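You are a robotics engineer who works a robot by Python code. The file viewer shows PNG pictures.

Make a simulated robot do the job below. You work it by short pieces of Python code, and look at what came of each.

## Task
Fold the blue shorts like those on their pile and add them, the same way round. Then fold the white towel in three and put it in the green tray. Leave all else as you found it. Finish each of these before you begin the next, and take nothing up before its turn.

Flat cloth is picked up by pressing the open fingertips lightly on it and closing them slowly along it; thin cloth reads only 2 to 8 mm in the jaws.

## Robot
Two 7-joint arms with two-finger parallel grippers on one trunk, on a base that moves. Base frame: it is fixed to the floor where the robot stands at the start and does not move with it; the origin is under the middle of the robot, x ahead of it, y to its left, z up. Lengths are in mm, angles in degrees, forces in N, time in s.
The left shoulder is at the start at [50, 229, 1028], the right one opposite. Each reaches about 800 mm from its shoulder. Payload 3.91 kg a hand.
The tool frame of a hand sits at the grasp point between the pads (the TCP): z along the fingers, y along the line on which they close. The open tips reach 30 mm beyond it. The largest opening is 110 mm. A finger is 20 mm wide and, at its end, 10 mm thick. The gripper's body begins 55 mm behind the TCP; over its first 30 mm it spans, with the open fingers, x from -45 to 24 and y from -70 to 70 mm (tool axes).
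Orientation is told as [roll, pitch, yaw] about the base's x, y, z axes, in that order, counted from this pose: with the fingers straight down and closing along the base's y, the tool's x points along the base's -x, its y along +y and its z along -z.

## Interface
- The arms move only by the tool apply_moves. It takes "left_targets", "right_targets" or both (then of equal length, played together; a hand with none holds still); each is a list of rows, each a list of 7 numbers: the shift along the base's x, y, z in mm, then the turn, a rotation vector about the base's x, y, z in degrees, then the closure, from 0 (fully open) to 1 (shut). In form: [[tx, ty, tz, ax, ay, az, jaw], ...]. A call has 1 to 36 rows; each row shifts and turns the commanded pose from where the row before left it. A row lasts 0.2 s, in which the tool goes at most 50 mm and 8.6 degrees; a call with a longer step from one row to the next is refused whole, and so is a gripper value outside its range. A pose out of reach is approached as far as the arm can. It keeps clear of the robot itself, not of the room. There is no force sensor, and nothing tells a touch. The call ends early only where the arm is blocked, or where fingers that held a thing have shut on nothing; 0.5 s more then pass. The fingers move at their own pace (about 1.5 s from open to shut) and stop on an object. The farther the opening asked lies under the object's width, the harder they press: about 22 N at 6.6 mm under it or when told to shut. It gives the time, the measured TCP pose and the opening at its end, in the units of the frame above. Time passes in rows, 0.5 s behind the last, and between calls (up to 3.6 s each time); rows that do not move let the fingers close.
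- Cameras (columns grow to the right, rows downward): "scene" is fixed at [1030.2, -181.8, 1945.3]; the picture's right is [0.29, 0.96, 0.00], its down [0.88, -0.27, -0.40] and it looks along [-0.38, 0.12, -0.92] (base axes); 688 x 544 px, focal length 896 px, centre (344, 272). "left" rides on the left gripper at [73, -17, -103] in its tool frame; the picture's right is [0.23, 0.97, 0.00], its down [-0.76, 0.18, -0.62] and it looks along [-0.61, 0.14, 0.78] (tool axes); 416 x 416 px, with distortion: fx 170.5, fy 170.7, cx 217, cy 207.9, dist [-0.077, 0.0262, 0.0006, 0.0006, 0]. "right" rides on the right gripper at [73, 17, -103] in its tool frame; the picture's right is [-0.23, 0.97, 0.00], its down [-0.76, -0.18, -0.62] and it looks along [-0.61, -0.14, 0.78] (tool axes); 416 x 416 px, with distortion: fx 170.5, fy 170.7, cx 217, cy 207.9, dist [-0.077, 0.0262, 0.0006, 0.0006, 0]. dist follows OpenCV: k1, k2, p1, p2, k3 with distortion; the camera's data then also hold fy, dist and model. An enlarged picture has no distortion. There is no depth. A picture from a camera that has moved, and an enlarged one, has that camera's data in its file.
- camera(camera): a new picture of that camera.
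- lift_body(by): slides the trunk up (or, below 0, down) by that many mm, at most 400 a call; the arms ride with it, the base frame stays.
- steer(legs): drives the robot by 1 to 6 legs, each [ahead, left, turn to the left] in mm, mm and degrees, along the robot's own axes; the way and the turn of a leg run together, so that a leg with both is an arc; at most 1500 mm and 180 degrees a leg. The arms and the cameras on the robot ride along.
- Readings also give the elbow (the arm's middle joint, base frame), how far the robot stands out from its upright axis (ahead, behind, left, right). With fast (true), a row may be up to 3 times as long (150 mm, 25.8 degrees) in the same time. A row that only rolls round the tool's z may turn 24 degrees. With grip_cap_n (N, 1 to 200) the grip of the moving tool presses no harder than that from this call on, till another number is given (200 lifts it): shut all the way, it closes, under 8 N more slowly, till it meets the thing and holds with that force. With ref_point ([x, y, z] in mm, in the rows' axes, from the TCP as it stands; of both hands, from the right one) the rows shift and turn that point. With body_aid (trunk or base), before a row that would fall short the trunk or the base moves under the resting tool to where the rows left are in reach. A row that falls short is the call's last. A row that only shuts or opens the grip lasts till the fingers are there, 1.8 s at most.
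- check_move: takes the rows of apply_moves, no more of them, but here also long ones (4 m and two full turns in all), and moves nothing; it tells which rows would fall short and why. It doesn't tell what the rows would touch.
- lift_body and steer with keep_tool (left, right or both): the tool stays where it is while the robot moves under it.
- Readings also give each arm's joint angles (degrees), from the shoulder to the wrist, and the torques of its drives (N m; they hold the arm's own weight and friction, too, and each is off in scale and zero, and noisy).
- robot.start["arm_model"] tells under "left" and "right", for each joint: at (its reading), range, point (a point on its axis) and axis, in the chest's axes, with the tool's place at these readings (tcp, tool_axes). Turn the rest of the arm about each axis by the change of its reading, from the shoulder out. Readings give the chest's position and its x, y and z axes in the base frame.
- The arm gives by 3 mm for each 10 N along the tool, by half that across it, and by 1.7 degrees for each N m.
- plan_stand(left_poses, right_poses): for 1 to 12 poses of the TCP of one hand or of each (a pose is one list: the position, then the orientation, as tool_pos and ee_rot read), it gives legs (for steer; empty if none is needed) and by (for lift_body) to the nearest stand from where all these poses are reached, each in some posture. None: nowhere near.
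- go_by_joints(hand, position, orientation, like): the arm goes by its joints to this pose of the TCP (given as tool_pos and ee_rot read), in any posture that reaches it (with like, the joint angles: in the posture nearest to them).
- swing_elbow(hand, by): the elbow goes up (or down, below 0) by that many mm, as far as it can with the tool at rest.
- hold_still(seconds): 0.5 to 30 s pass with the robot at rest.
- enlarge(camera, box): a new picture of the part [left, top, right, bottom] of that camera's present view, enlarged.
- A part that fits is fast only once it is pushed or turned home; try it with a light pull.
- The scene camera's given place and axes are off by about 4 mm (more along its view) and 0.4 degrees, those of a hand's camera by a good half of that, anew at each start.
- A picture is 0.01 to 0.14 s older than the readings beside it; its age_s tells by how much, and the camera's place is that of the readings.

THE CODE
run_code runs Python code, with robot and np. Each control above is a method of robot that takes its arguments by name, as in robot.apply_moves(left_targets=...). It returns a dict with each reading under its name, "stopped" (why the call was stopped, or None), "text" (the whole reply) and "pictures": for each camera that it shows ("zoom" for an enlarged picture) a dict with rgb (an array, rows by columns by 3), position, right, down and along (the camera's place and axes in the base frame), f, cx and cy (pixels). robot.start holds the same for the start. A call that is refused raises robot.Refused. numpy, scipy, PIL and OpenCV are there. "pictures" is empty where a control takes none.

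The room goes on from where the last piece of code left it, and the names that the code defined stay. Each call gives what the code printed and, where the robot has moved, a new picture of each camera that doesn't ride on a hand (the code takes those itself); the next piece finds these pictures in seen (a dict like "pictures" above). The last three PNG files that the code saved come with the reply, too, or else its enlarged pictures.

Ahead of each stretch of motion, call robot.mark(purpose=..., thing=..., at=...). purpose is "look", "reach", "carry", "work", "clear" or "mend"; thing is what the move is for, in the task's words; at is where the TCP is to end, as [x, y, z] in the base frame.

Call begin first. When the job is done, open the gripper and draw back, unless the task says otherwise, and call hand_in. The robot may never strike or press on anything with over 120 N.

Request:
begin()

```text
The code runs in /workdir/runs/start0.
time: 0.0
left_tool_pos: [408.6, 178.2, 981.9]
left_ee_rot: [0.2, 0.1, -0.1]
left_width: 109.9
left_joint angles: [116.4, 45.2, -95.7, 108.2, 111.8, -96.9, 63.3]
left_joint torques: [11.9, -1.0, 4.1, -3.08, -0.03, 0.04, 0.02]
left_elbow: [259.0, 435.0, 1130.0]
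right_tool_pos: [330.4, -124.4, 1035.8]
right_ee_rot: [0.2, 0.4, 0.0]
right_width: 109.9
right_joint angles: [127.6, 39.6, -92.9, 115.5, -54.3, 96.3, -102.7]
right_joint torques: [10.02, -0.3, 5.31, -1.97, 0.21, 0.21, -0.14]
right_elbow: [250.0, -411.0, 1180.8]
trunk travel left (down, up): [-248.0, 255.0]
robot x, y, heading: [0.7, 1.5, -0.2]
stands out: [460.0, 300.0, 500.0, 470.0]
chest position: [0.2, 0.1, 1028.5]
chest axes: [[1.0, 0.0, 0.0], [0.0, 1.0, 0.0], [0.0, 0.0, 1.0]]
at 0 s; pictures: scene
```

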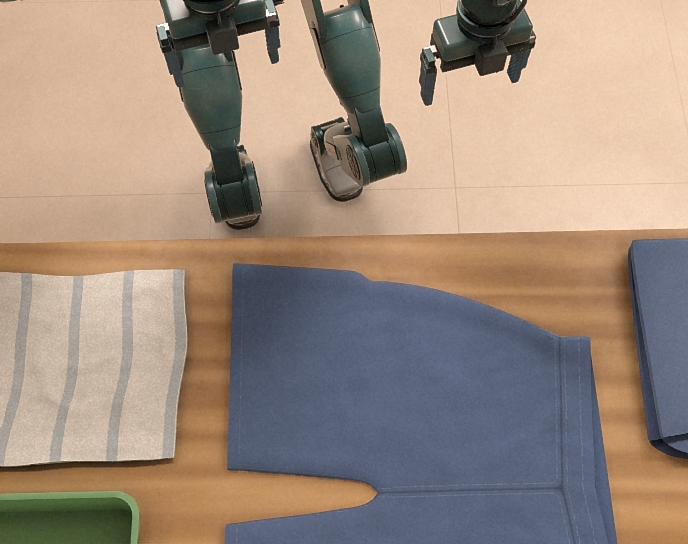

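```python
from PIL import Image
import cv2, json
print(robot.start.keys())
for k,v in robot.start.items():
    if k not in ('pictures','text'): print(k, v)
P={}
for c in ['scene','left','right']:
    r=robot.camera(camera=c)
    p=r['pictures'][c]; P[c]=p
    print(c,{k:v for k,v in p.items() if k!='rgb'})
    Image.fromarray(p['rgb']).resize((p['rgb'].shape[1]*2,p['rgb'].shape[0]*2),Image.LANCZOS).save(f'{c}0.png')
```

```text
dict_keys(['stopped', 'text', 'time', 'left_tool_pos', 'left_ee_rot', 'left_width', 'left_joint angles', 'left_joint torques', 'left_elbow', 'right_tool_pos', 'right_ee_rot', 'right_width', 'right_joint angles', 'right_joint torques', 'right_elbow', 'trunk travel left (down, up)', 'robot x, y, heading', 'stands out', 'chest position', 'chest axes', 'pictures', 'arm_model'])
stopped None
time 0.0
left_tool_pos [408.6, 178.2, 981.9]
left_ee_rot [0.2, 0.1, -0.1]
left_width 109.9
left_joint angles [116.4, 45.2, -95.7, 108.2, 111.8, -96.9, 63.3]
left_joint torques [11.9, -1.0, 4.1, -3.08, -0.03, 0.04, 0.02]
left_elbow [259.0, 435.0, 1130.0]
right_tool_pos [330.4, -124.4, 1035.8]
right_ee_rot [0.2, 0.4, 0.0]
right_width 109.9
right_joint angles [127.6, 39.6, -92.9, 115.5, -54.3, 96.3, -102.7]
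right_joint torques [10.02, -0.3, 5.31, -1.97, 0.21, 0.21, -0.14]
right_elbow [250.0, -411.0, 1180.8]
trunk travel left (down, up) [-248.0, 255.0]
robot x, y, heading [0.7, 1.5, -0.2]
stands out [460.0, 300.0, 500.0, 470.0]
chest position [0.2, 0.1, 1028.5]
chest axes [[1.0, 0.0, 0.0], [0.0, 1.0, 0.0], [0.0, 0.0, 1.0]]
arm_model {'left': {'at': [116.43, 45.18, -95.74, 108.25, 111.78, -96.86, 63.29], 'range': [[-66.0, 170.0], [-23.0, 147.0], [-147.0, 147.0], [2.0, 144.0], [-164.0, 164.0], [-115.0, 115.0], [-172.0, 172.0]], 'point': [[50.0, 164.6, 0.0], [50.0, 229.0, 0.0], [108.7, 295.0, 29.2], [259.2, 434.9, 101.8], [318.1, 358.7, 120.2], [408.9, 177.5, 143.6], [408.8, 177.7, 88.6]], 'axis': [[0.0, -1.0, 0.0], [-0.4451, 0.0, 0.8955], [-0.6312, -0.7093, -0.3137], [0.3793, 0.0705, -0.9226], [-0.4449, 0.8882, -0.115], [-0.8941, -0.4478, 0.0003], [0.0023, -0.0039, 1.0]], 'slides': [False, False, False, False, False, False, False], 'tcp': [408.5, 178.2, -46.4], 'tool_axes': [[-1.0, 0.0019, 0.0023], [0.0019, 1.0, 0.0039], [-0.0023, 0.0039, -1.0]]}, 'right': {'at': [127.57, 39.59, -92.88, 115.53, -54.31, 96.27, -102.73], 'range': [[-66.0, 170.0], [-23.0, 147.0], [-147.0, 147.0], [2.0, 144.0], [-164.0, 164.0], [-115.0, 115.0], [-172.0, 172.0]], 'point': [[50.0, -164.6, 0.0], [50.0, -229.0, 0.0], [106.8, -288.3, 43.7], [250.1, -411.2, 152.6], [286.8, -323.0, 174.8], [331.6, -125.3, 197.6], [331.3, -125.1, 142.6]], 'axis': [[0.0, -1.0, 0.0], [0.6097, 0.0, -0.7927], [0.6108, -0.6373, 0.4698], [-0.5835, 0.0387, 0.8112], [0.2197, 0.9691, 0.1118], [-0.9754, 0.2203, 0.007], [-0.0062, 0.004, -1.0]], 'slides': [False, False, False, False, False, False, False], 'tcp': [330.4, -124.5, 7.6], 'tool_axes': [[-1.0, 0.0, 0.0062], [0.0001, 1.0, 0.004], [-0.0062, 0.004, -1.0]]}}
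scene {'position': array([1030.2, -181.8, 1945.3]), 'right': array([0.2931, 0.9561, 0.    ]), 'down': array([ 0.8768, -0.2688, -0.3987]), 'along': array([-0.3812,  0.1168, -0.9171]), 'f': 895.6, 'cx': 344.0, 'cy': 272.0, 'age_s': 0.071}
left {'position': array([ 335.1,  160.4, 1083.9]), 'right': array([-0.2251,  0.9744,  0.0042]), 'down': array([0.7631, 0.1737, 0.6225]), 'along': array([ 0.6057,  0.1433, -0.7827]), 'f': 170.5, 'cx': 217.0, 'cy': 207.9, 'fy': 170.7, 'dist': array([-0.077 ,  0.0262,  0.0006,  0.0006,  0.    ]), 'model': 'radial', 'age_s': 0.038}
right {'position': array([ 258.2, -107.9, 1139.7]), 'right': array([0.2273, 0.9738, 0.0026]), 'down': array([ 0.7654, -0.1802,  0.6179]), 'along': array([ 0.6022, -0.1384, -0.7863]), 'f': 170.5, 'cx': 217.0, 'cy': 207.9, 'fy': 170.7, 'dist': array([-0.077 ,  0.0262,  0.0006,  0.0006,  0.    ]), 'model': 'radial', 'age_s': 0.049}
at 0 s; pictures: scene0.png, left0.png, right0.png
```

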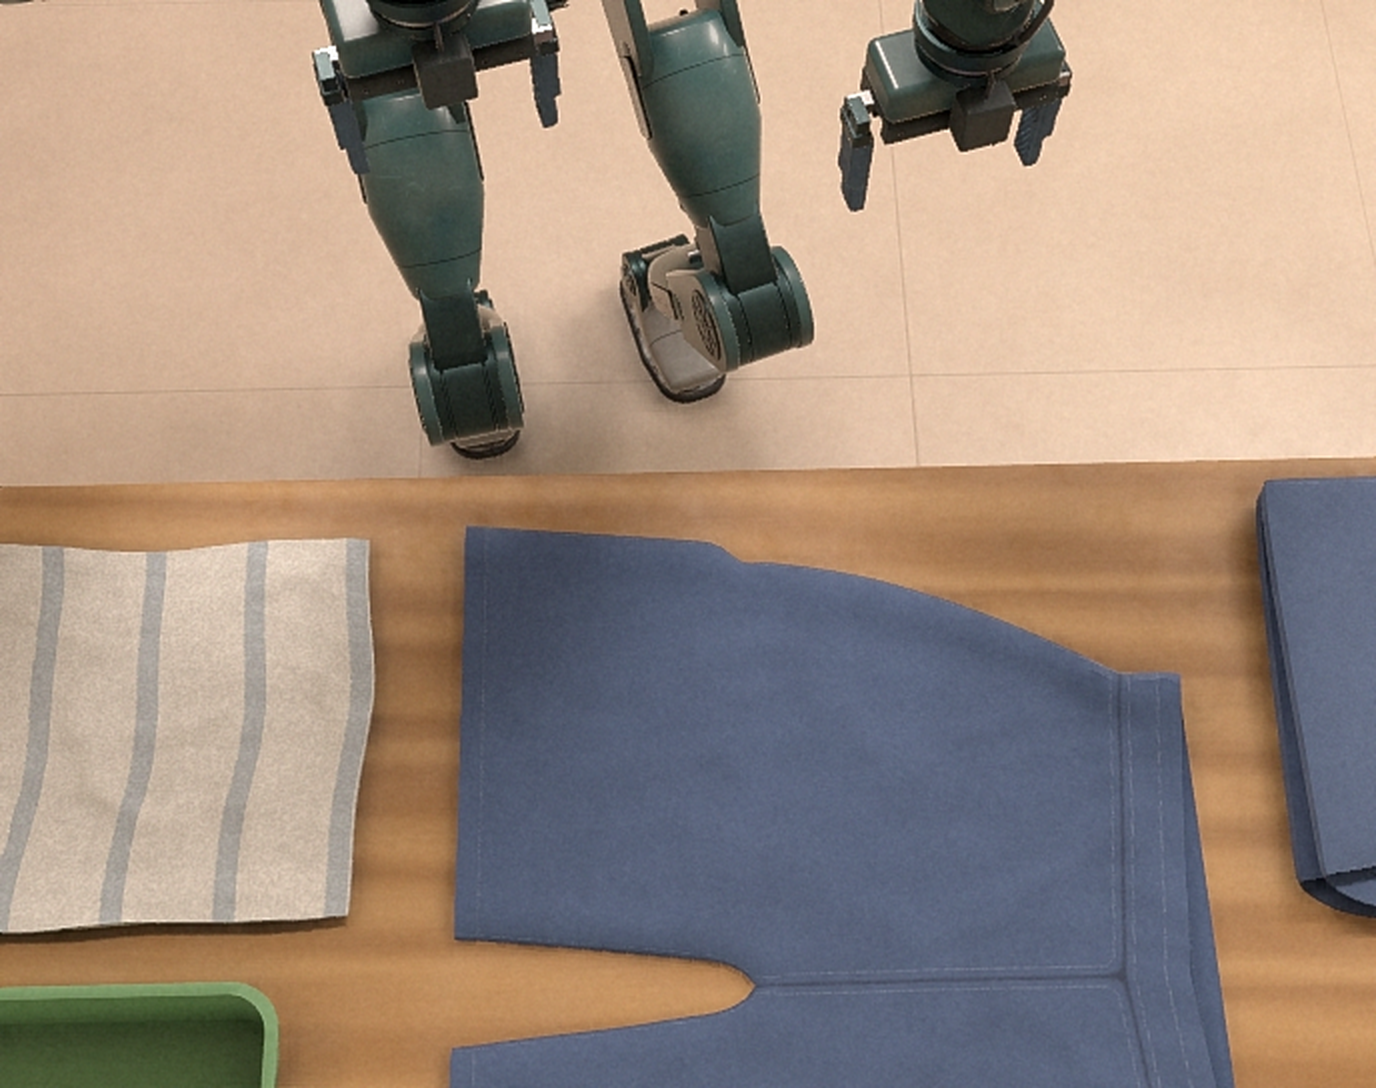

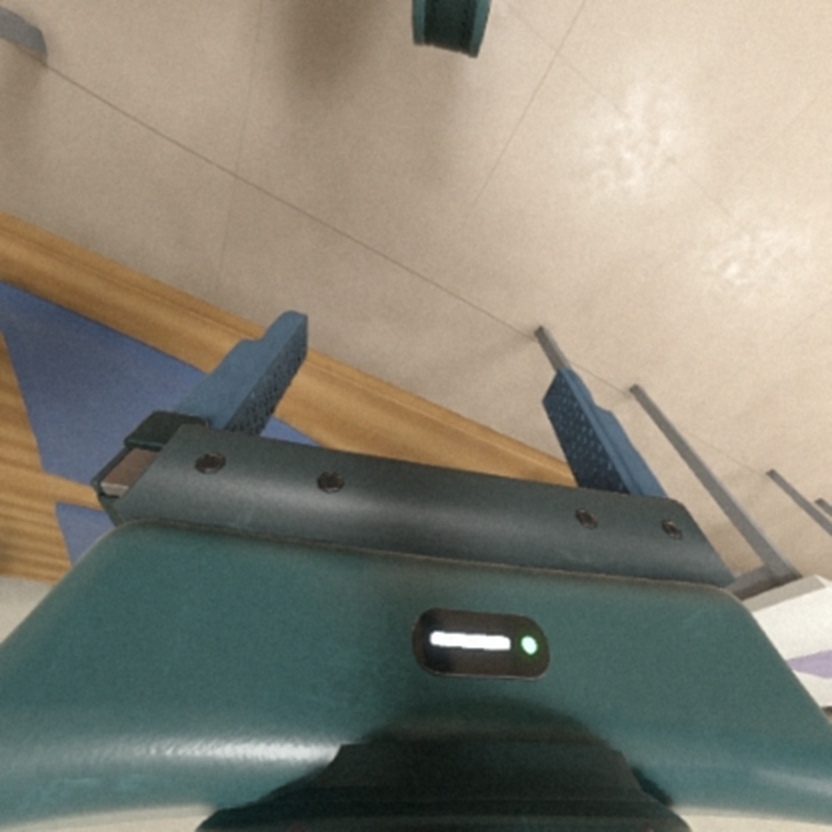

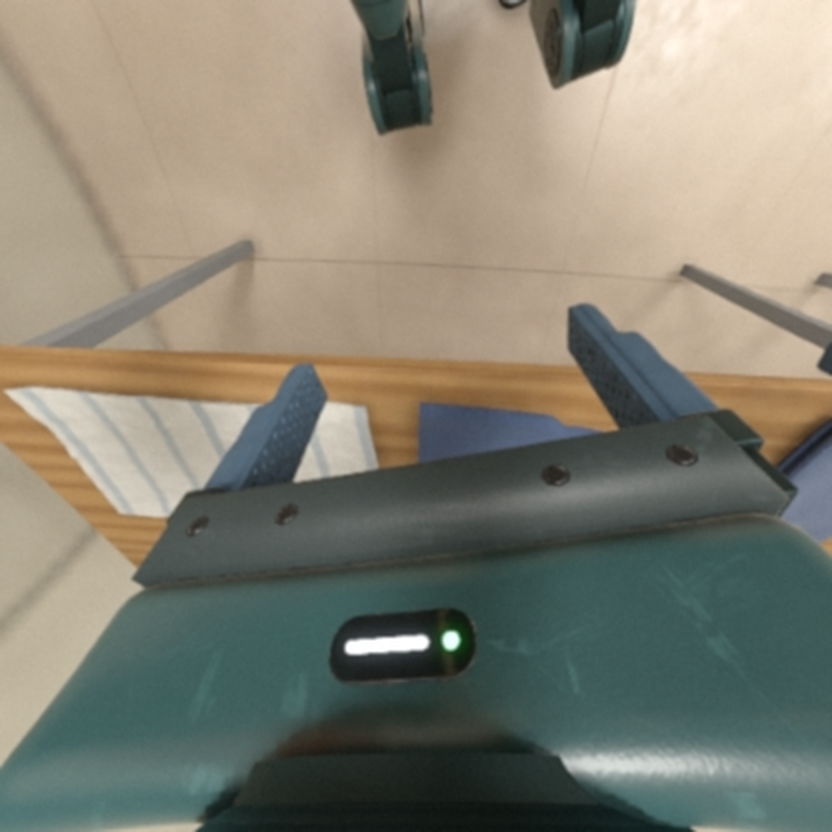

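```python
def ray(p,u,v):
    if 'dist' in p and p['dist'] is not None:
        K=np.array([[p['f'],0,p['cx']],[0,p.get('fy',p['f']),p['cy']],[0,0,1]])
        x,y=cv2.undistortPointsIter(np.array([[[u,v]]],float),K,np.array(p['dist']),None,None,(3,100,1e-9))[0,0]
    else:
        x=(u-p['cx'])/p['f'];y=(v-p['cy'])/p['f']
    d=np.array(p['along'])+x*np.array(p['right'])+y*np.array(p['down'])
    return np.array(p['position'],float),d/np.linalg.norm(d)
def onz(p,u,v,z):
    o,d=ray(p,u,v); return o+d*(z-o[2])/d[2]
def tri(*obs):
    A=np.zeros((3,3));b=np.zeros(3);R=[]
    for p,u,v in obs:
        o,d=ray(p,u,v);M=np.eye(3)-np.outer(d,d);A+=M;b+=M@o;R.append((o,M))
    X=np.linalg.solve(A,b)
    return X.round(1),[round(float(np.linalg.norm(M@(X-o))),1) for o,M in R]
def proj(p,X):
    X=np.asarray(X,float)-p['position']
    z=X@p['along'];x=X@p['right']/z;y=X@p['down']/z
    if 'dist' in p and p['dist'] is not None:
        k1,k2,p1,p2,k3=p['dist'];r2=x*x+y*y;f=1+k1*r2+k2*r2**2+k3*r2**3
        x,y=x*f+2*p1*x*y+p2*(r2+2*x*x),y*f+p1*(r2+2*y*y)+2*p2*x*y
    u=p['cx']+p['f']*x;v=p['cy']+p.get('fy',p['f'])*y
    u=np.where(z>0,u,-1e4)
    return np.stack([u,v],-1)
print(tri((P['scene'],233.5,263.5),(P['right'],210,201.5)))
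print(tri((P['scene'],184.5,270),(P['right'],183.5,203)))
print(tri((P['scene'],228,469),(P['left'],22,235.5)))
print(tri((P['scene'],226,524),(P['left'],28,251.5)))
r=robot.enlarge(camera='scene',box=[540,220,688,480]); print({k:v for k,v in r['pictures']['zoom'].items() if k!='rgb'})
Z1=r['pictures']['zoom']
r=robot.enlarge(camera='right',box=[356,180,416,290]); Z2=r['pictures']['zoom']
r=robot.enlarge(camera='scene',box=[600,390,688,478]); Z3=r['pictures']['zoom']
```

```text
(array([ 495.8, -180.1,  798.8]), [0.1, 0.1])
(array([ 485.4, -247. ,  798. ]), [1.0, 1.0])
(array([ 766.6, -262.6,  794.1]), [6.5, 6.5])
(array([ 834.9, -279.2,  797. ]), [3.5, 3.5])
{'position': array([1030.2, -181.8, 1945.3]), 'right': array([0.2931, 0.9561, 0.    ]), 'down': array([ 0.8768, -0.2688, -0.3987]), 'along': array([-0.3812,  0.1168, -0.9171]), 'f': 1873.9, 'cx': -31.8, 'cy': 108.8, 'age_s': 0.071}
at 0 s; pictures: 005_zoom.png, 006_zoom.png, 007_zoom.png
```

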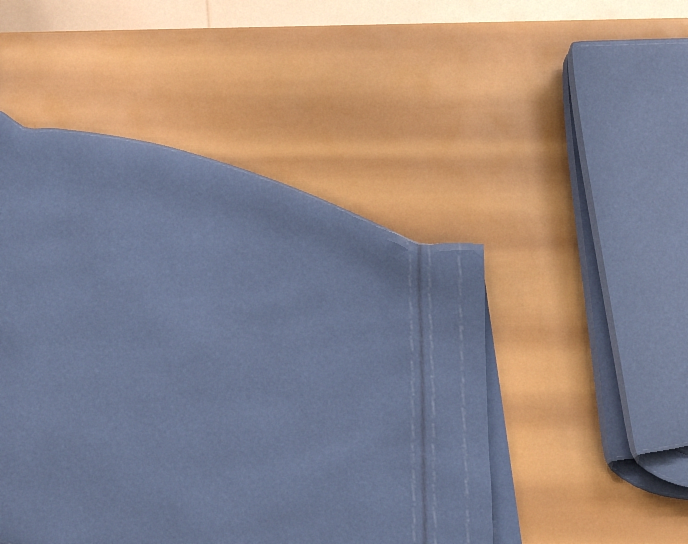

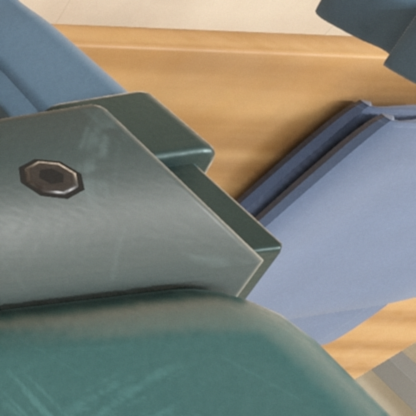

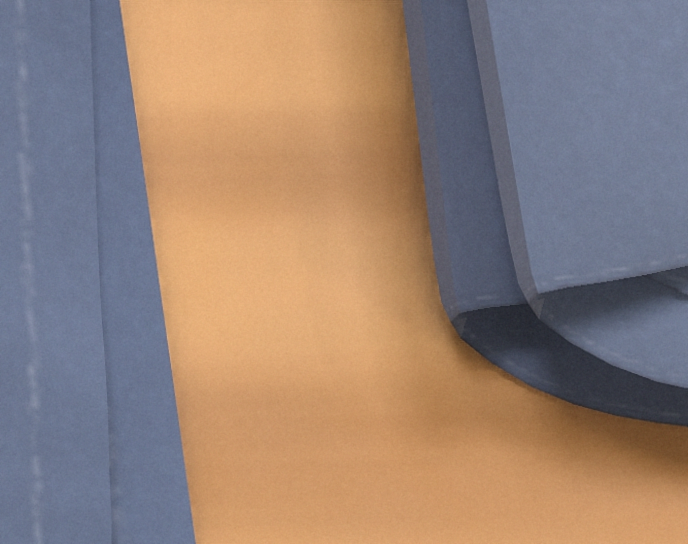

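```python
ZT=797
S=P['scene']
e0=onz(S,0,243,ZT);e1=onz(S,688,229.5,ZT);print(e0,e1)
d=e1-e0;ang=np.degrees(np.arctan2(-d[0],d[1]));print('table normal heading',ang)
ca,sa=np.cos(np.radians(ang)),np.sin(np.radians(ang))
RT=np.array([[ca,-sa,0],[sa,ca,0],[0,0,1]])  # table frame -> base
def T(X): return np.asarray(X,float)@RT   # base -> table frame (a ahead, b left)
def B(X): return np.asarray(X,float)@RT.T
def ortho(p,z,a0=350,a1=1250,b0=-900,b1=900,s=1.0,grid=True,name=None):
    # picture as the robot sees from above: ahead is up, left is left
    aa=np.arange(a1,a0,-s);bb=np.arange(b1,b0,-s)
    A_,B_=np.meshgrid(aa,bb,indexing='ij')
    X=B(np.stack([A_,B_,np.full_like(A_,z,dtype=float)],-1))
    uv=proj(p,X).astype(np.float32)
    im=cv2.remap(p['rgb'],uv[...,0]-0.0,uv[...,1]-0.0,cv2.INTER_CUBIC)
    im=np.ascontiguousarray(im)
    if grid:
        st=100 if s>=0.7 else 50
        ov=im.copy()
        for a in range(int(np.ceil(a0/st))*st,int(a1),st):
            y=int((a1-a)/s);cv2.line(ov,(0,y),(im.shape[1],y),(255,255,0),1)
        for b in range(int(np.ceil(b0/st))*st,int(b1),st):
            x=int((b1-b)/s);cv2.line(ov,(x,0),(x,im.shape[0]),(255,255,0),1)
        im=cv2.addWeighted(im,0.75,ov,0.25,0)
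        for a in range(int(np.ceil(a0/st))*st,int(a1),st):
            y=int((a1-a)/s);cv2.putText(im,str(a),(2,y-2),0,0.45,(255,0,0),1)
        for b in range(int(np.ceil(b0/st))*st,int(b1),st):
            x=int((b1-b)/s);cv2.putText(im,str(b),(x+2,12),0,0.45,(255,0,0),1)
    if name: Image.fromarray(im).save(name)
    return im
print(T(e0),T(e1))
ortho(S,ZT,400,1000,-500,700,1.0,name='o1.png')
ortho(P['right'],ZT,350,1200,-900,1100,1.5,name='o2.png')
ortho(P['left'],ZT,350,1200,-900,1100,1.5,name='o3.png')
for n,(u,v) in dict(hemN=(233.5,263.5),hemNin=(228,469),hemFin=(226,524),crotch=(377,493),waistN=(590,337),waistmid=(596,487),towelNL=(184.5,270),towelFL=(174,458),trayNL=(135,495)).items():
    print(n,T(onz(S,u,v,ZT)).round(0))
```

```text
[ 367.05508475 -488.79673704  797.        ] [633.58131613 453.33801076 797.        ]
table normal heading -15.796000491571142
[ 486.25084757 -370.42110984  797.        ] [486.25084757 608.68772732 797.        ]
hemN [525. -39. 797.]
hemNin [813. -38. 797.]
hemFin [881. -38. 797.]
crotch [847. 151. 797.]
waistN [645. 448. 797.]
waistmid [845. 429. 797.]
towelNL [ 534. -107.  797.]
towelFL [ 797. -107.  797.]
trayNL [ 843. -154.  797.]
at 0 s; pictures: o1.png, o2.png, o3.png
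```

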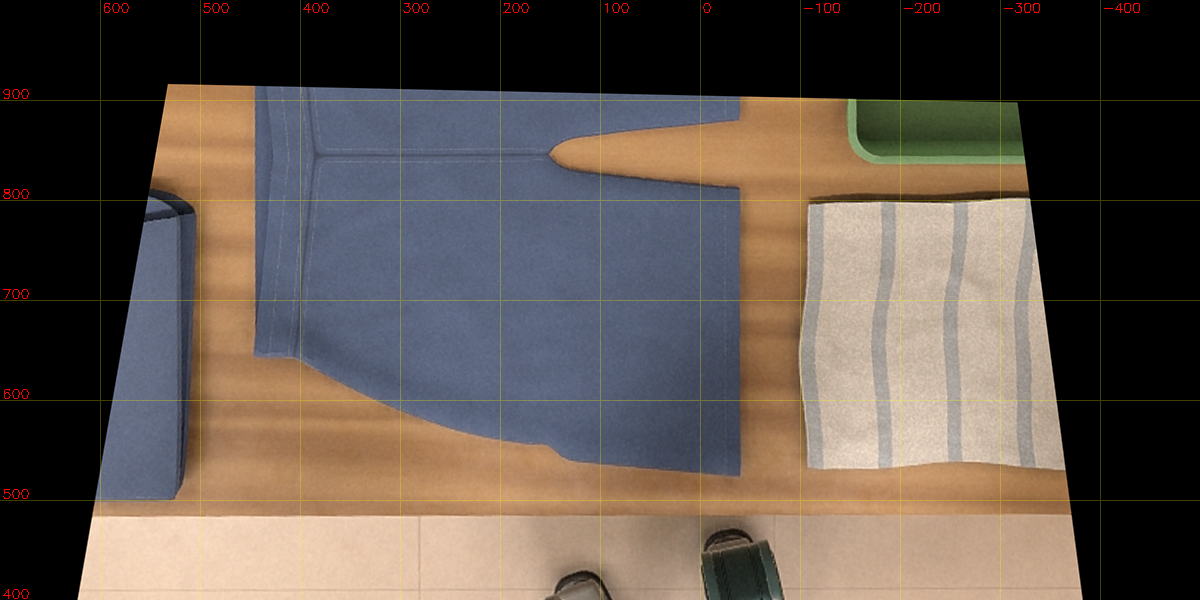

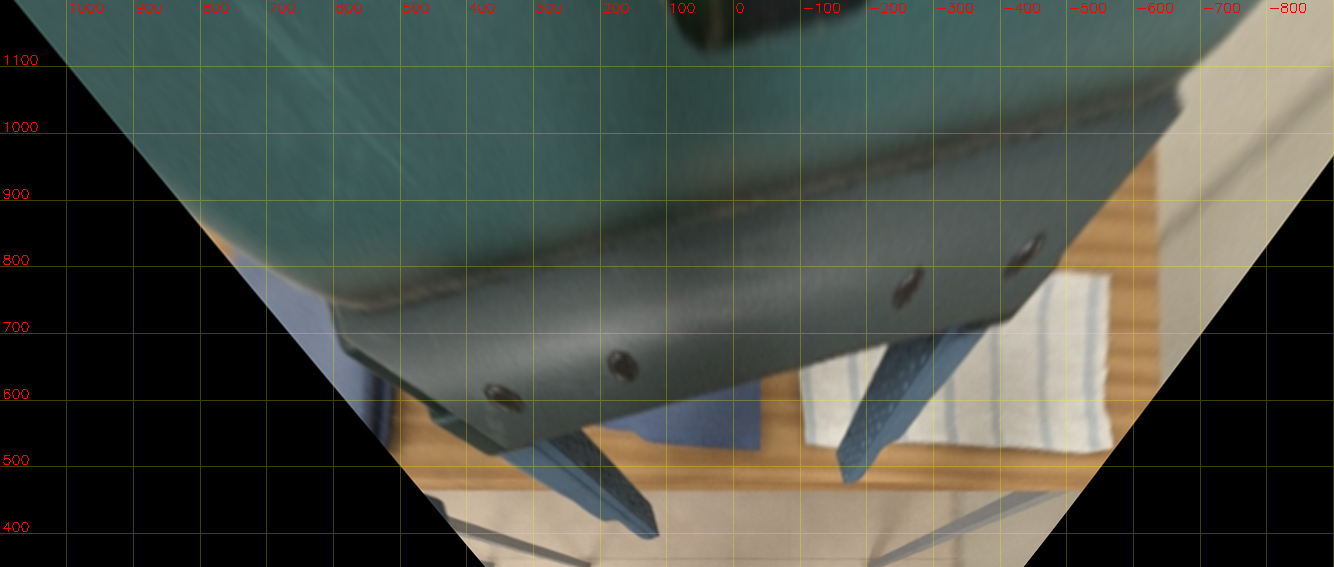

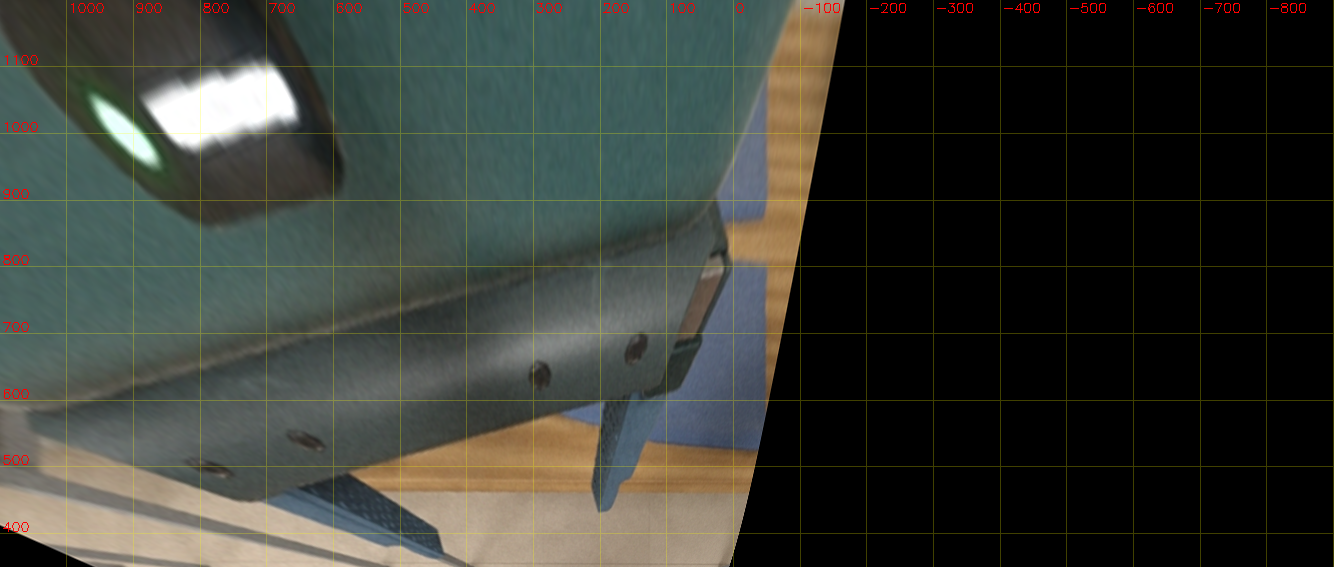

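```python
print('right knee',tri((S,233,200),(P['right'],200,50)))
print('left knee',tri((S,380,160),(P['right'],293,20)))
print('left knee2',tri((S,380,160),(P['left'],225,8)))
print('feet',onz(S,242,229,0),onz(S,345,200,0))
for n,p,u,v in [('legR',P['right'],123,124),('legL',P['right'],343,135),('legL',P['left'],270,166),('leg2',P['left'],317,195),('leg3',P['left'],386,237),('legRl',P['left'],21,25)]:
    print(n,T(onz(p,u,v,0)).round())
r=robot.enlarge(camera='scene',box=[140,0,440,240])
r=robot.enlarge(camera='left',box=[256,150,416,370])
r=robot.enlarge(camera='right',box=[0,100,200,330])
```

```text
right knee (array([ 165.4, -145.2,  376.5]), [1.3, 1.3])
left knee (array([165.2, 159.6, 379.8]), [0.5, 0.5])
left knee2 (array([183.3, 150.6, 413.9]), [1.4, 1.4])
feet [  40.86933408 -136.70630865    0.        ] [ 38.12508463 124.76553283   0.        ]
legR [ 528. -612.    0.]
legL [525. 812.   0.]
legL [535. 807.   0.]
leg2 [ 542. 1292.    0.]
leg3 [ 544. 2335.    0.]
legRl [ 541. -597.    0.]
at 0 s; pictures: 008_zoom.png, 009_zoom.png, 010_zoom.png
```

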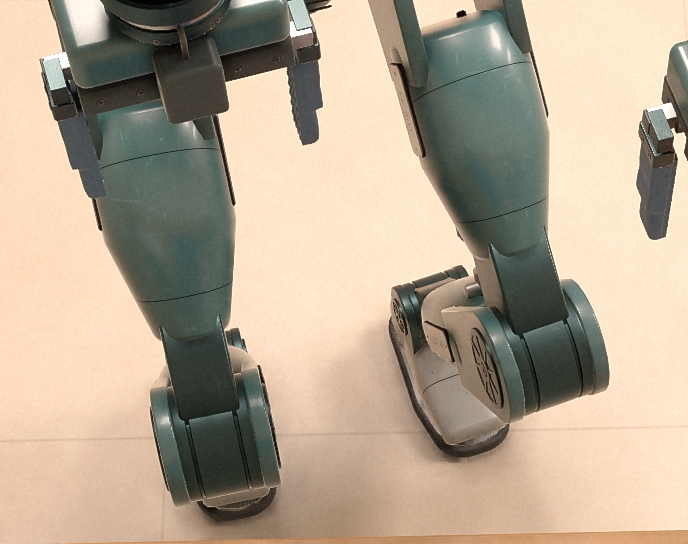

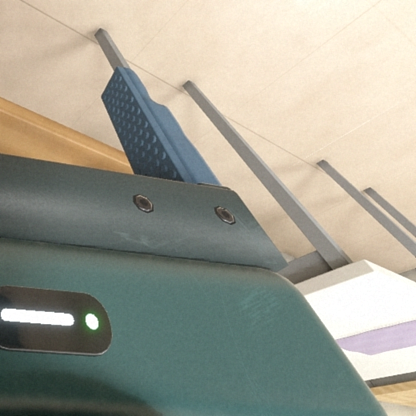

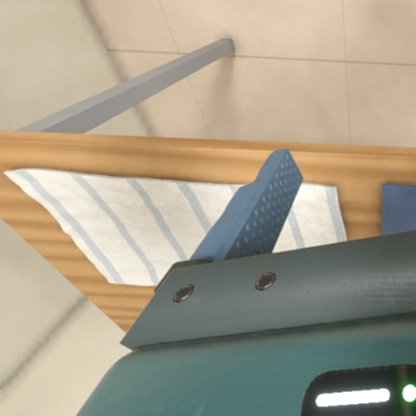

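```python
from scipy.spatial.transform import Rotation as Rot, Slerp
R0=np.diag([-1.,1,-1])
ST={'r':robot.start}
def upd(r):
    ST['r']=r
    return r
def show(r=None):
    r=r or ST['r']
    print('t',r['time'],'stopped:',r['stopped'])
    for h in ('left','right'):
        Rm=Rot.from_matrix(RT.T)*Rot.from_euler('xyz',r[h+'_ee_rot'],degrees=True)
        print(h,'T',T(r[h+'_tool_pos']).round(1),'rpyT',Rm.as_euler('xyz',degrees=True).round(1),'w',r[h+'_width'],'q',r[h+'_joint angles'],'elb',T(r[h+'_elbow']).round())
    x,y,hd=r['robot x, y, heading']
    print('base T',T([x,y,0]).round(1)[:2],'hd',round(hd-ang,1),'chest',T(r['chest position']).round(),'out',r['stands out'])
def rotT(roll=0,pitch=0,yaw=0):
    return Rot.from_matrix(RT)*Rot.from_euler('xyz',[roll,pitch,yaw],degrees=True)
def leg_to(a,b,hd):
    x,y,h=ST['r']['robot x, y, heading']
    tgt=B([a,b,0])[:2];dth=(hd+ang-h+180)%360-180
    m=np.radians(h+dth/2);d=tgt-np.array([x,y])
    k=1/np.sinc(np.radians(dth/2)/np.pi)
    return [float((d[0]*np.cos(m)+d[1]*np.sin(m))*k),float((-d[0]*np.sin(m)+d[1]*np.cos(m))*k),float(dth)]
lg=leg_to(230,220,0);print(lg)
robot.mark(purpose='reach',thing='blue shorts',at=B([638,398,982]).tolist())
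r=upd(robot.steer(legs=[lg]));show();print(r['text'])
```

```text
[258.03430342503714, 185.74905258592193, -15.596000491571147]
t 2.5 stopped: None
left T [638.  406.9 981.9] rpyT [0.2 0.1 0.5] w 109.9 q [116.4, 45.2, -95.7, 108.2, 111.8, -96.9, 63.3] elb [ 486.  662. 1130.]
right T [ 563.4  103.4 1036. ] rpyT [0.2 0.4 0.6] w 109.9 q [127.6, 39.6, -92.9, 115.5, -54.3, 96.3, -102.7] elb [ 487. -184. 1181.]
base T [229.5 225. ] hd 0.4 chest [ 232.  224. 1028.] out [460.0, 300.0, 500.0, 470.0]
time: 2.5
left_tool_pos: [724.7, 217.9, 981.9]
left_ee_rot: [0.2, 0.1, -15.3]
left_width: 109.9
left_joint angles: [116.4, 45.2, -95.7, 108.2, 111.8, -96.9, 63.3]
left_joint torques: [12.16, -0.66, 4.06, -2.85, -0.09, 0.06, 0.03]
left_elbow: [647.9, 505.0, 1130.1]
right_tool_pos: [570.3, -53.9, 1036.0]
right_ee_rot: [0.2, 0.4, -15.2]
right_width: 109.9
right_joint angles: [127.6, 39.6, -92.9, 115.5, -54.3, 96.3, -102.7]
right_joint torques: [9.91, -0.1, 5.26, -1.33, 0.16, 0.15, -0.16]
right_elbow: [418.1, -310.0, 1180.7]
trunk travel left (down, up): [-248.0, 255.0]
robot x, y, heading: [282.1, 154.0, -15.4]
stands out: [460.0, 300.0, 500.0, 470.0]
chest position: [284.0, 152.6, 1028.5]
chest axes: [[0.9651, -0.2617, 0.0], [0.2617, 0.9651, -0.0001], [0.0, 0.0001, 1.0]]
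at 2 s; pictures: scene
```

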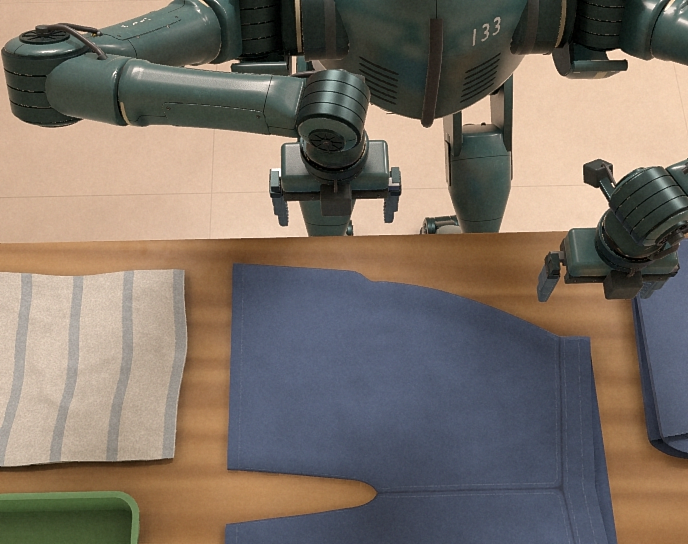

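```python
from scipy.interpolate import PchipInterpolator
CMD={}
JAW={'left':0.0,'right':0.0}
def sync(h=None):
    for k in ([h] if h else ['left','right']):
        r=ST['r']
        CMD[k]=(T(r[k+'_tool_pos']),Rot.from_euler('xyz',r[k+'_ee_rot'],degrees=True))
sync()
def path(h,wps,start=None):
    """wps: list of (nrows, posT, rpyT or None, jaw or None). smooth path; returns list of (posT,Rot,jaw) per row"""
    p0,r0=start or CMD[h]
    ts=[0];ps=[p0];rs=[r0];js=[JAW[h]]
    for n,p,rpy,j in wps:
        ts.append(ts[-1]+n);ps.append(np.array(p,float) if p is not None else ps[-1])
        rs.append(rs[-1] if rpy is None else (rpy if isinstance(rpy,Rot) else rotT(*rpy)));js.append(js[-1] if j is None else j)
    tt=np.arange(1,ts[-1]+1)
    pp=PchipInterpolator(ts,np.array(ps))(tt) if len(ts)>2 else np.array([ps[0]+(ps[1]-ps[0])*t/ts[1] for t in tt])
    rr=Slerp(ts,Rot.concatenate(rs))(tt)
    jj=np.interp(tt,ts,js)
    return [(pp[i],rr[i],float(jj[i])) for i in range(len(tt))]
def rows(h,pl,start=None):
    p,r=start or CMD[h];out=[]
    for q,s,j in pl:
        out.append([*map(float,B(q-p)),*map(float,(s*r.inv()).as_rotvec(degrees=True)),float(np.clip(j,0,1))]);p,r=q,s
    return out
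def mk(L,R_):
    kw={};pl={}
    for h,w in (('left',L),('right',R_)):
        if w is not None:
            pl[h]=w if len(w[0])==3 else path(h,w)
    n=max(len(v) for v in pl.values())
    for h in pl:
        pl[h]=pl[h]+[pl[h][-1]]*(n-len(pl[h]))
        kw[h+'_targets']=rows(h,pl[h])
    return kw,pl
def chk(L=None,R=None):
    kw,pl=mk(L,R)
    for k,v in kw.items():
        v=np.array(v);print(k,len(v),'max step',np.linalg.norm(v[:,:3],axis=1).max().round(1),np.linalg.norm(v[:,3:6],axis=1).max().round(1))
    print(robot.check_move(**kw)['text'])
def go(L=None,R=None,**opt):
    kw,pl=mk(L,R)
    r=upd(robot.apply_moves(**kw,**opt))
    for h in pl:
        JAW[h]=pl[h][-1][2]
        err=np.linalg.norm(T(r[h+'_tool_pos'])-pl[h][-1][0])
        if r['stopped'] or err>15:
            print('!!',h,'err',round(err,1),r['text']);sync(h)
        else: CMD[h]=pl[h][-1][:2]
    show(r);return r
def pic(c,name=None,sc=2):
    p=robot.camera(camera=c)['pictures'][c]
    if name: Image.fromarray(p['rgb']).resize((p['rgb'].shape[1]*sc,p['rgb'].shape[0]*sc),Image.LANCZOS).save(name)
    return p
def zoom(c,box):
    return robot.enlarge(camera=c,box=[int(x) for x in box])['pictures']['zoom']
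L=[(6,(640,580,1090),(0,-5,0),0)]
R=[(6,(720,100,1120),(0,-35,0),0)]
chk(L,R)
```

```text
left_targets 6 max step 34.0 0.9
right_targets 6 max step 29.6 5.9
every row is in reach
at 2 s; pictures: scene
```

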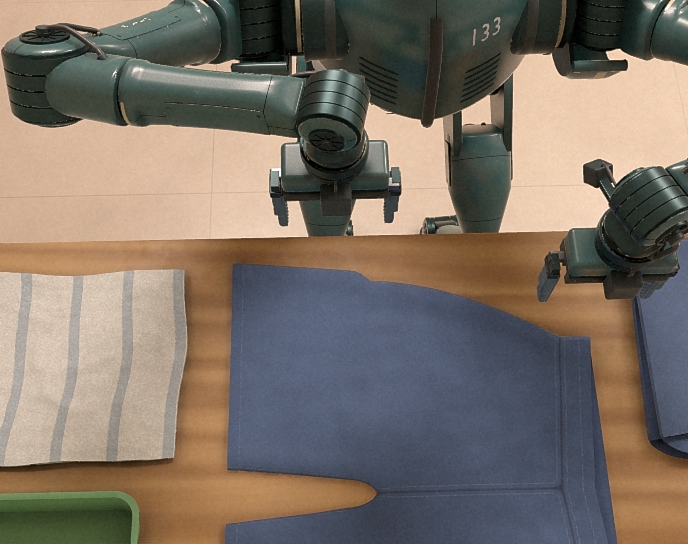

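```python
PL1=pic('left');PR1=pic('right')
L=[(6,(680,600,1070),(0,-12,0),0)]
R=[(6,(720,100,1120),(0,-35,0),0)]
robot.mark(purpose='look',thing='pile of shorts',at=B([680,600,1070]).tolist())
go(L,R)
PL2=pic('left','l.png');PR2=pic('right','r.png')
```

```text
t 4.7 stopped: None
left T [ 680.4  599.4 1070.5] rpyT [  0.  -11.8  -0. ] w 109.9 q [123.6, 63.4, -92.0, 92.2, 100.8, -107.0, 29.7] elb [ 407.  724. 1114.]
right T [ 720.2  100.1 1119.7] rpyT [ -0.2 -34.9  -0.1] w 109.9 q [130.5, 34.9, -94.5, 99.8, -85.9, 88.5, -114.8] elb [ 490. -163. 1199.]
base T [230.  225.3] hd 0.4 chest [ 232.  224. 1028.] out [510.0, 300.0, 560.0, 450.0]
at 5 s; pictures: scene, l.png, r.png
```

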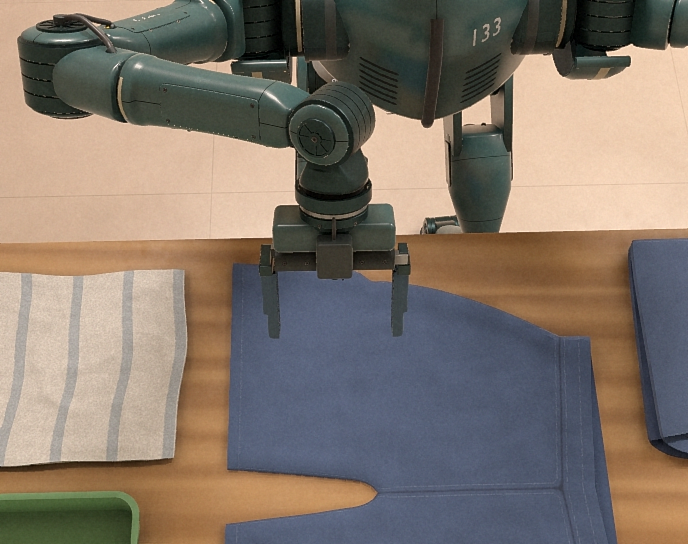

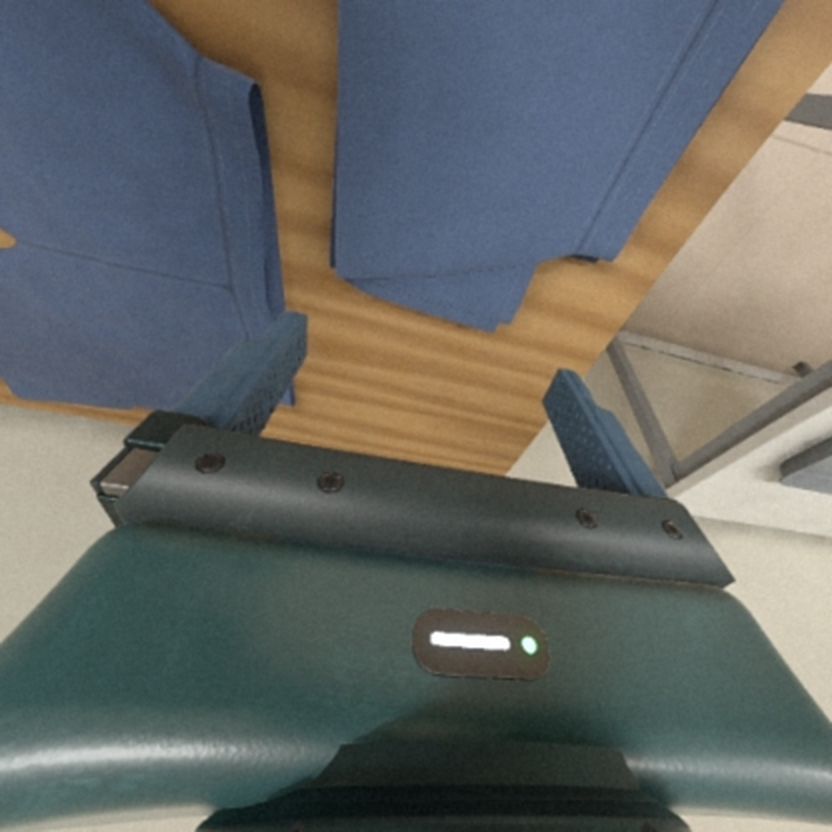

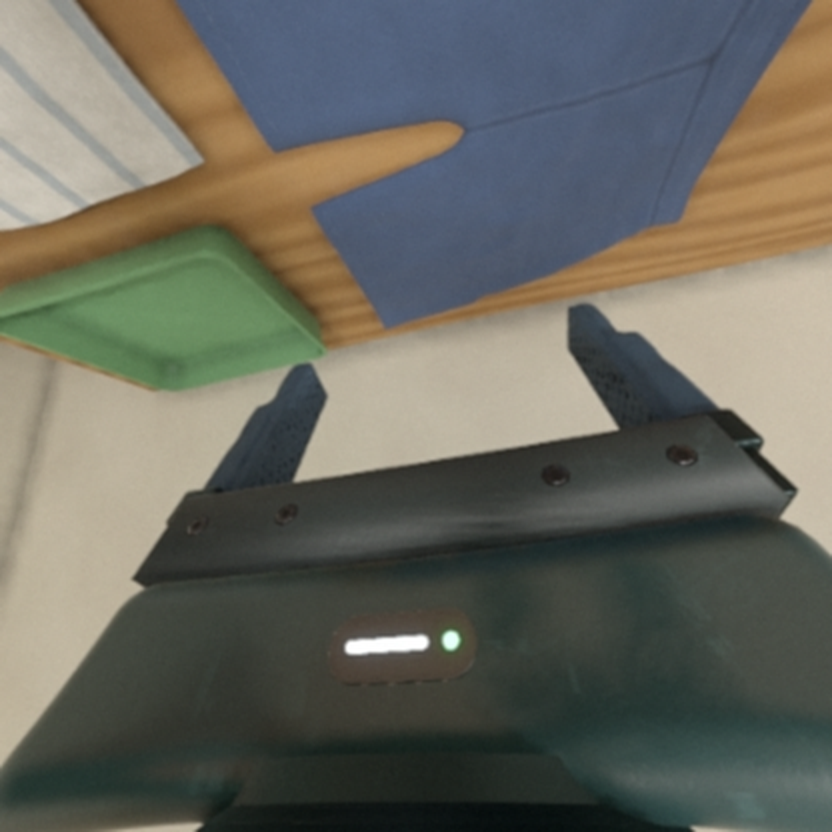

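```python
ortho(PR2,ZT,450,1300,-700,900,1.2,name='o2.png')
ortho(PL2,ZT+35,450,1300,-100,950,1.0,name='o3.png')
Zp=zoom('left',[150,0,400,180])
Image.fromarray(Zp['rgb']).resize((1000,1000),Image.LANCZOS).save('z.png'); print(Zp['rgb'].shape)
```

```text
(416, 416, 3)
at 5 s; pictures: o2.png, o3.png, z.png
```

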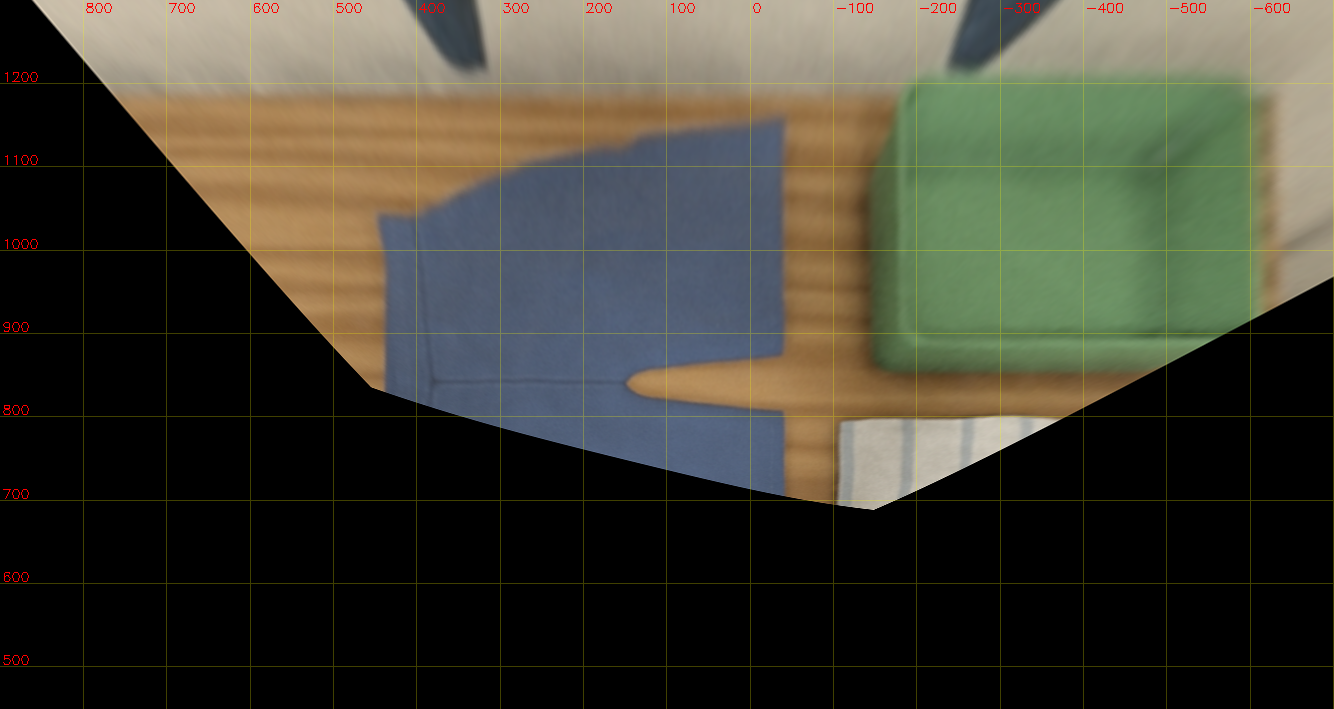

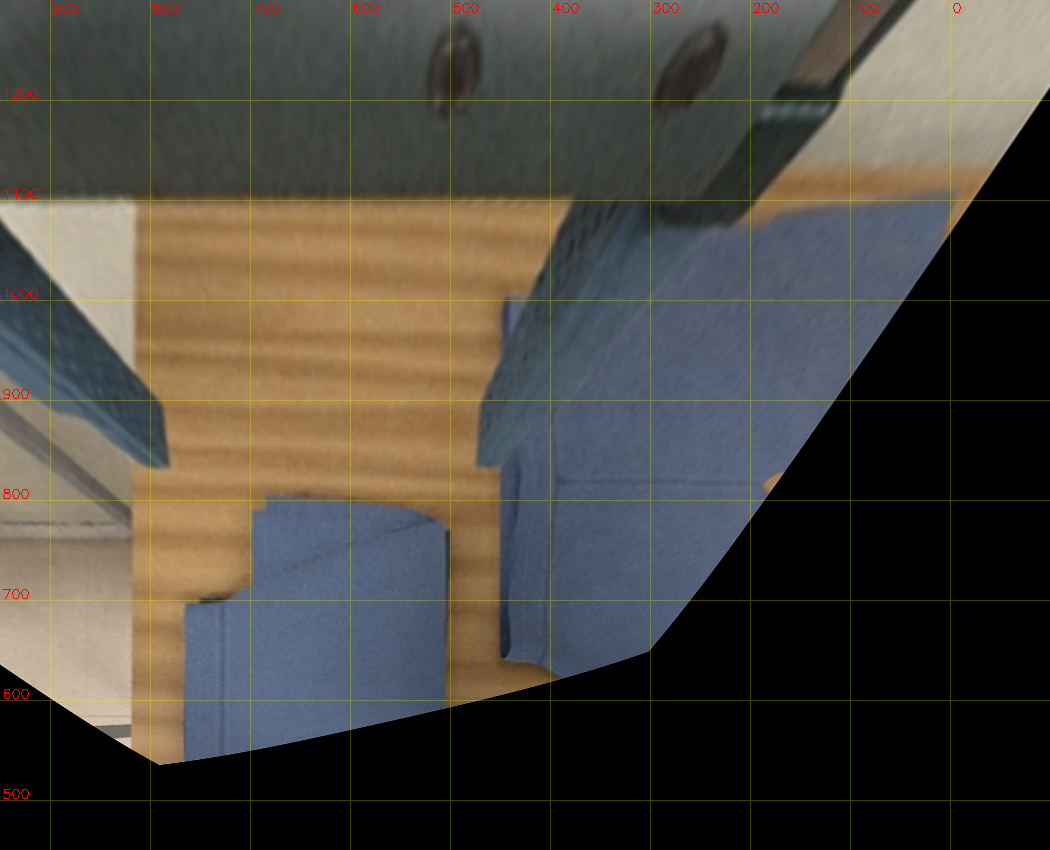

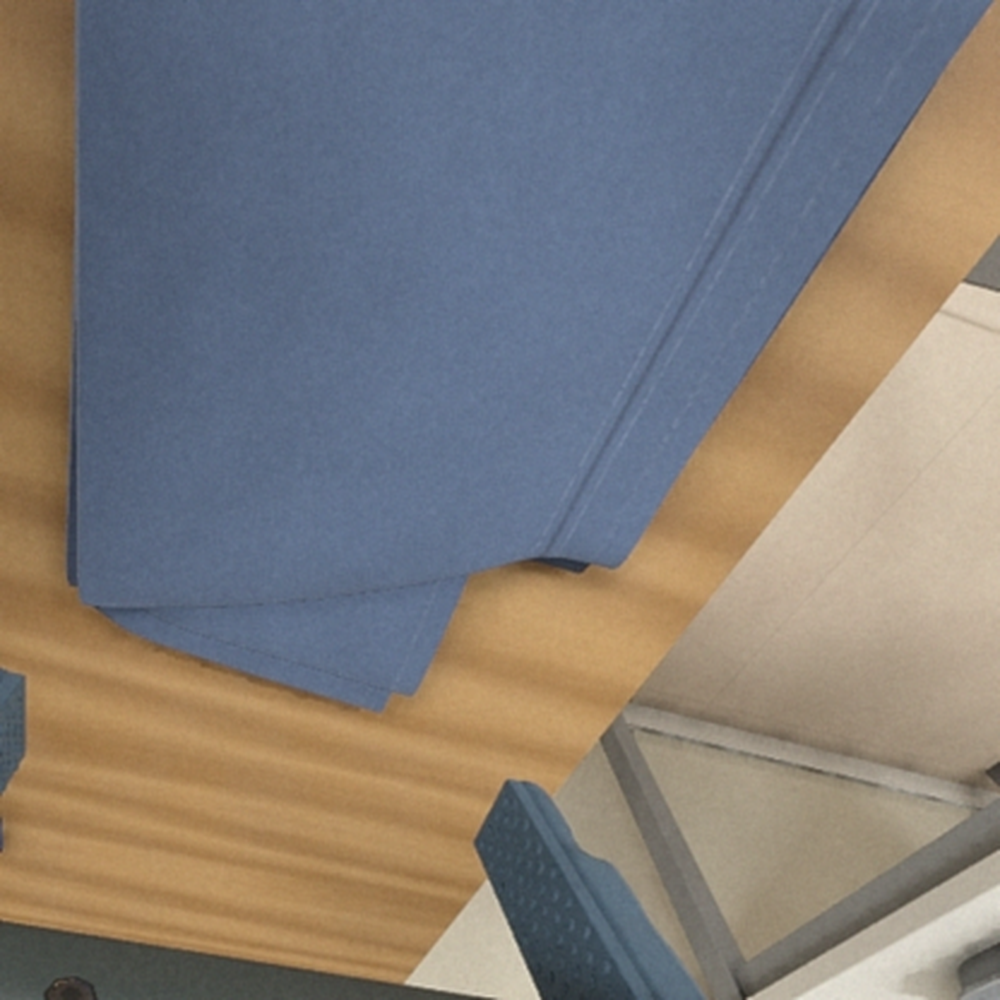

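```python
Image.fromarray(PL1['rgb']).resize((832,832),Image.LANCZOS).save('l1.png')
Za=zoom('left',[150,100,220,170]);Image.fromarray(Za['rgb']).resize((832,832),Image.LANCZOS).save('za.png')
Zb=zoom('left',[230,90,320,180]);Image.fromarray(Zb['rgb']).resize((832,832),Image.LANCZOS).save('zb.png')
Zt=zoom('right',[0,70,190,230])
```

```text
at 5 s; pictures: l1.png, za.png, zb.png
```

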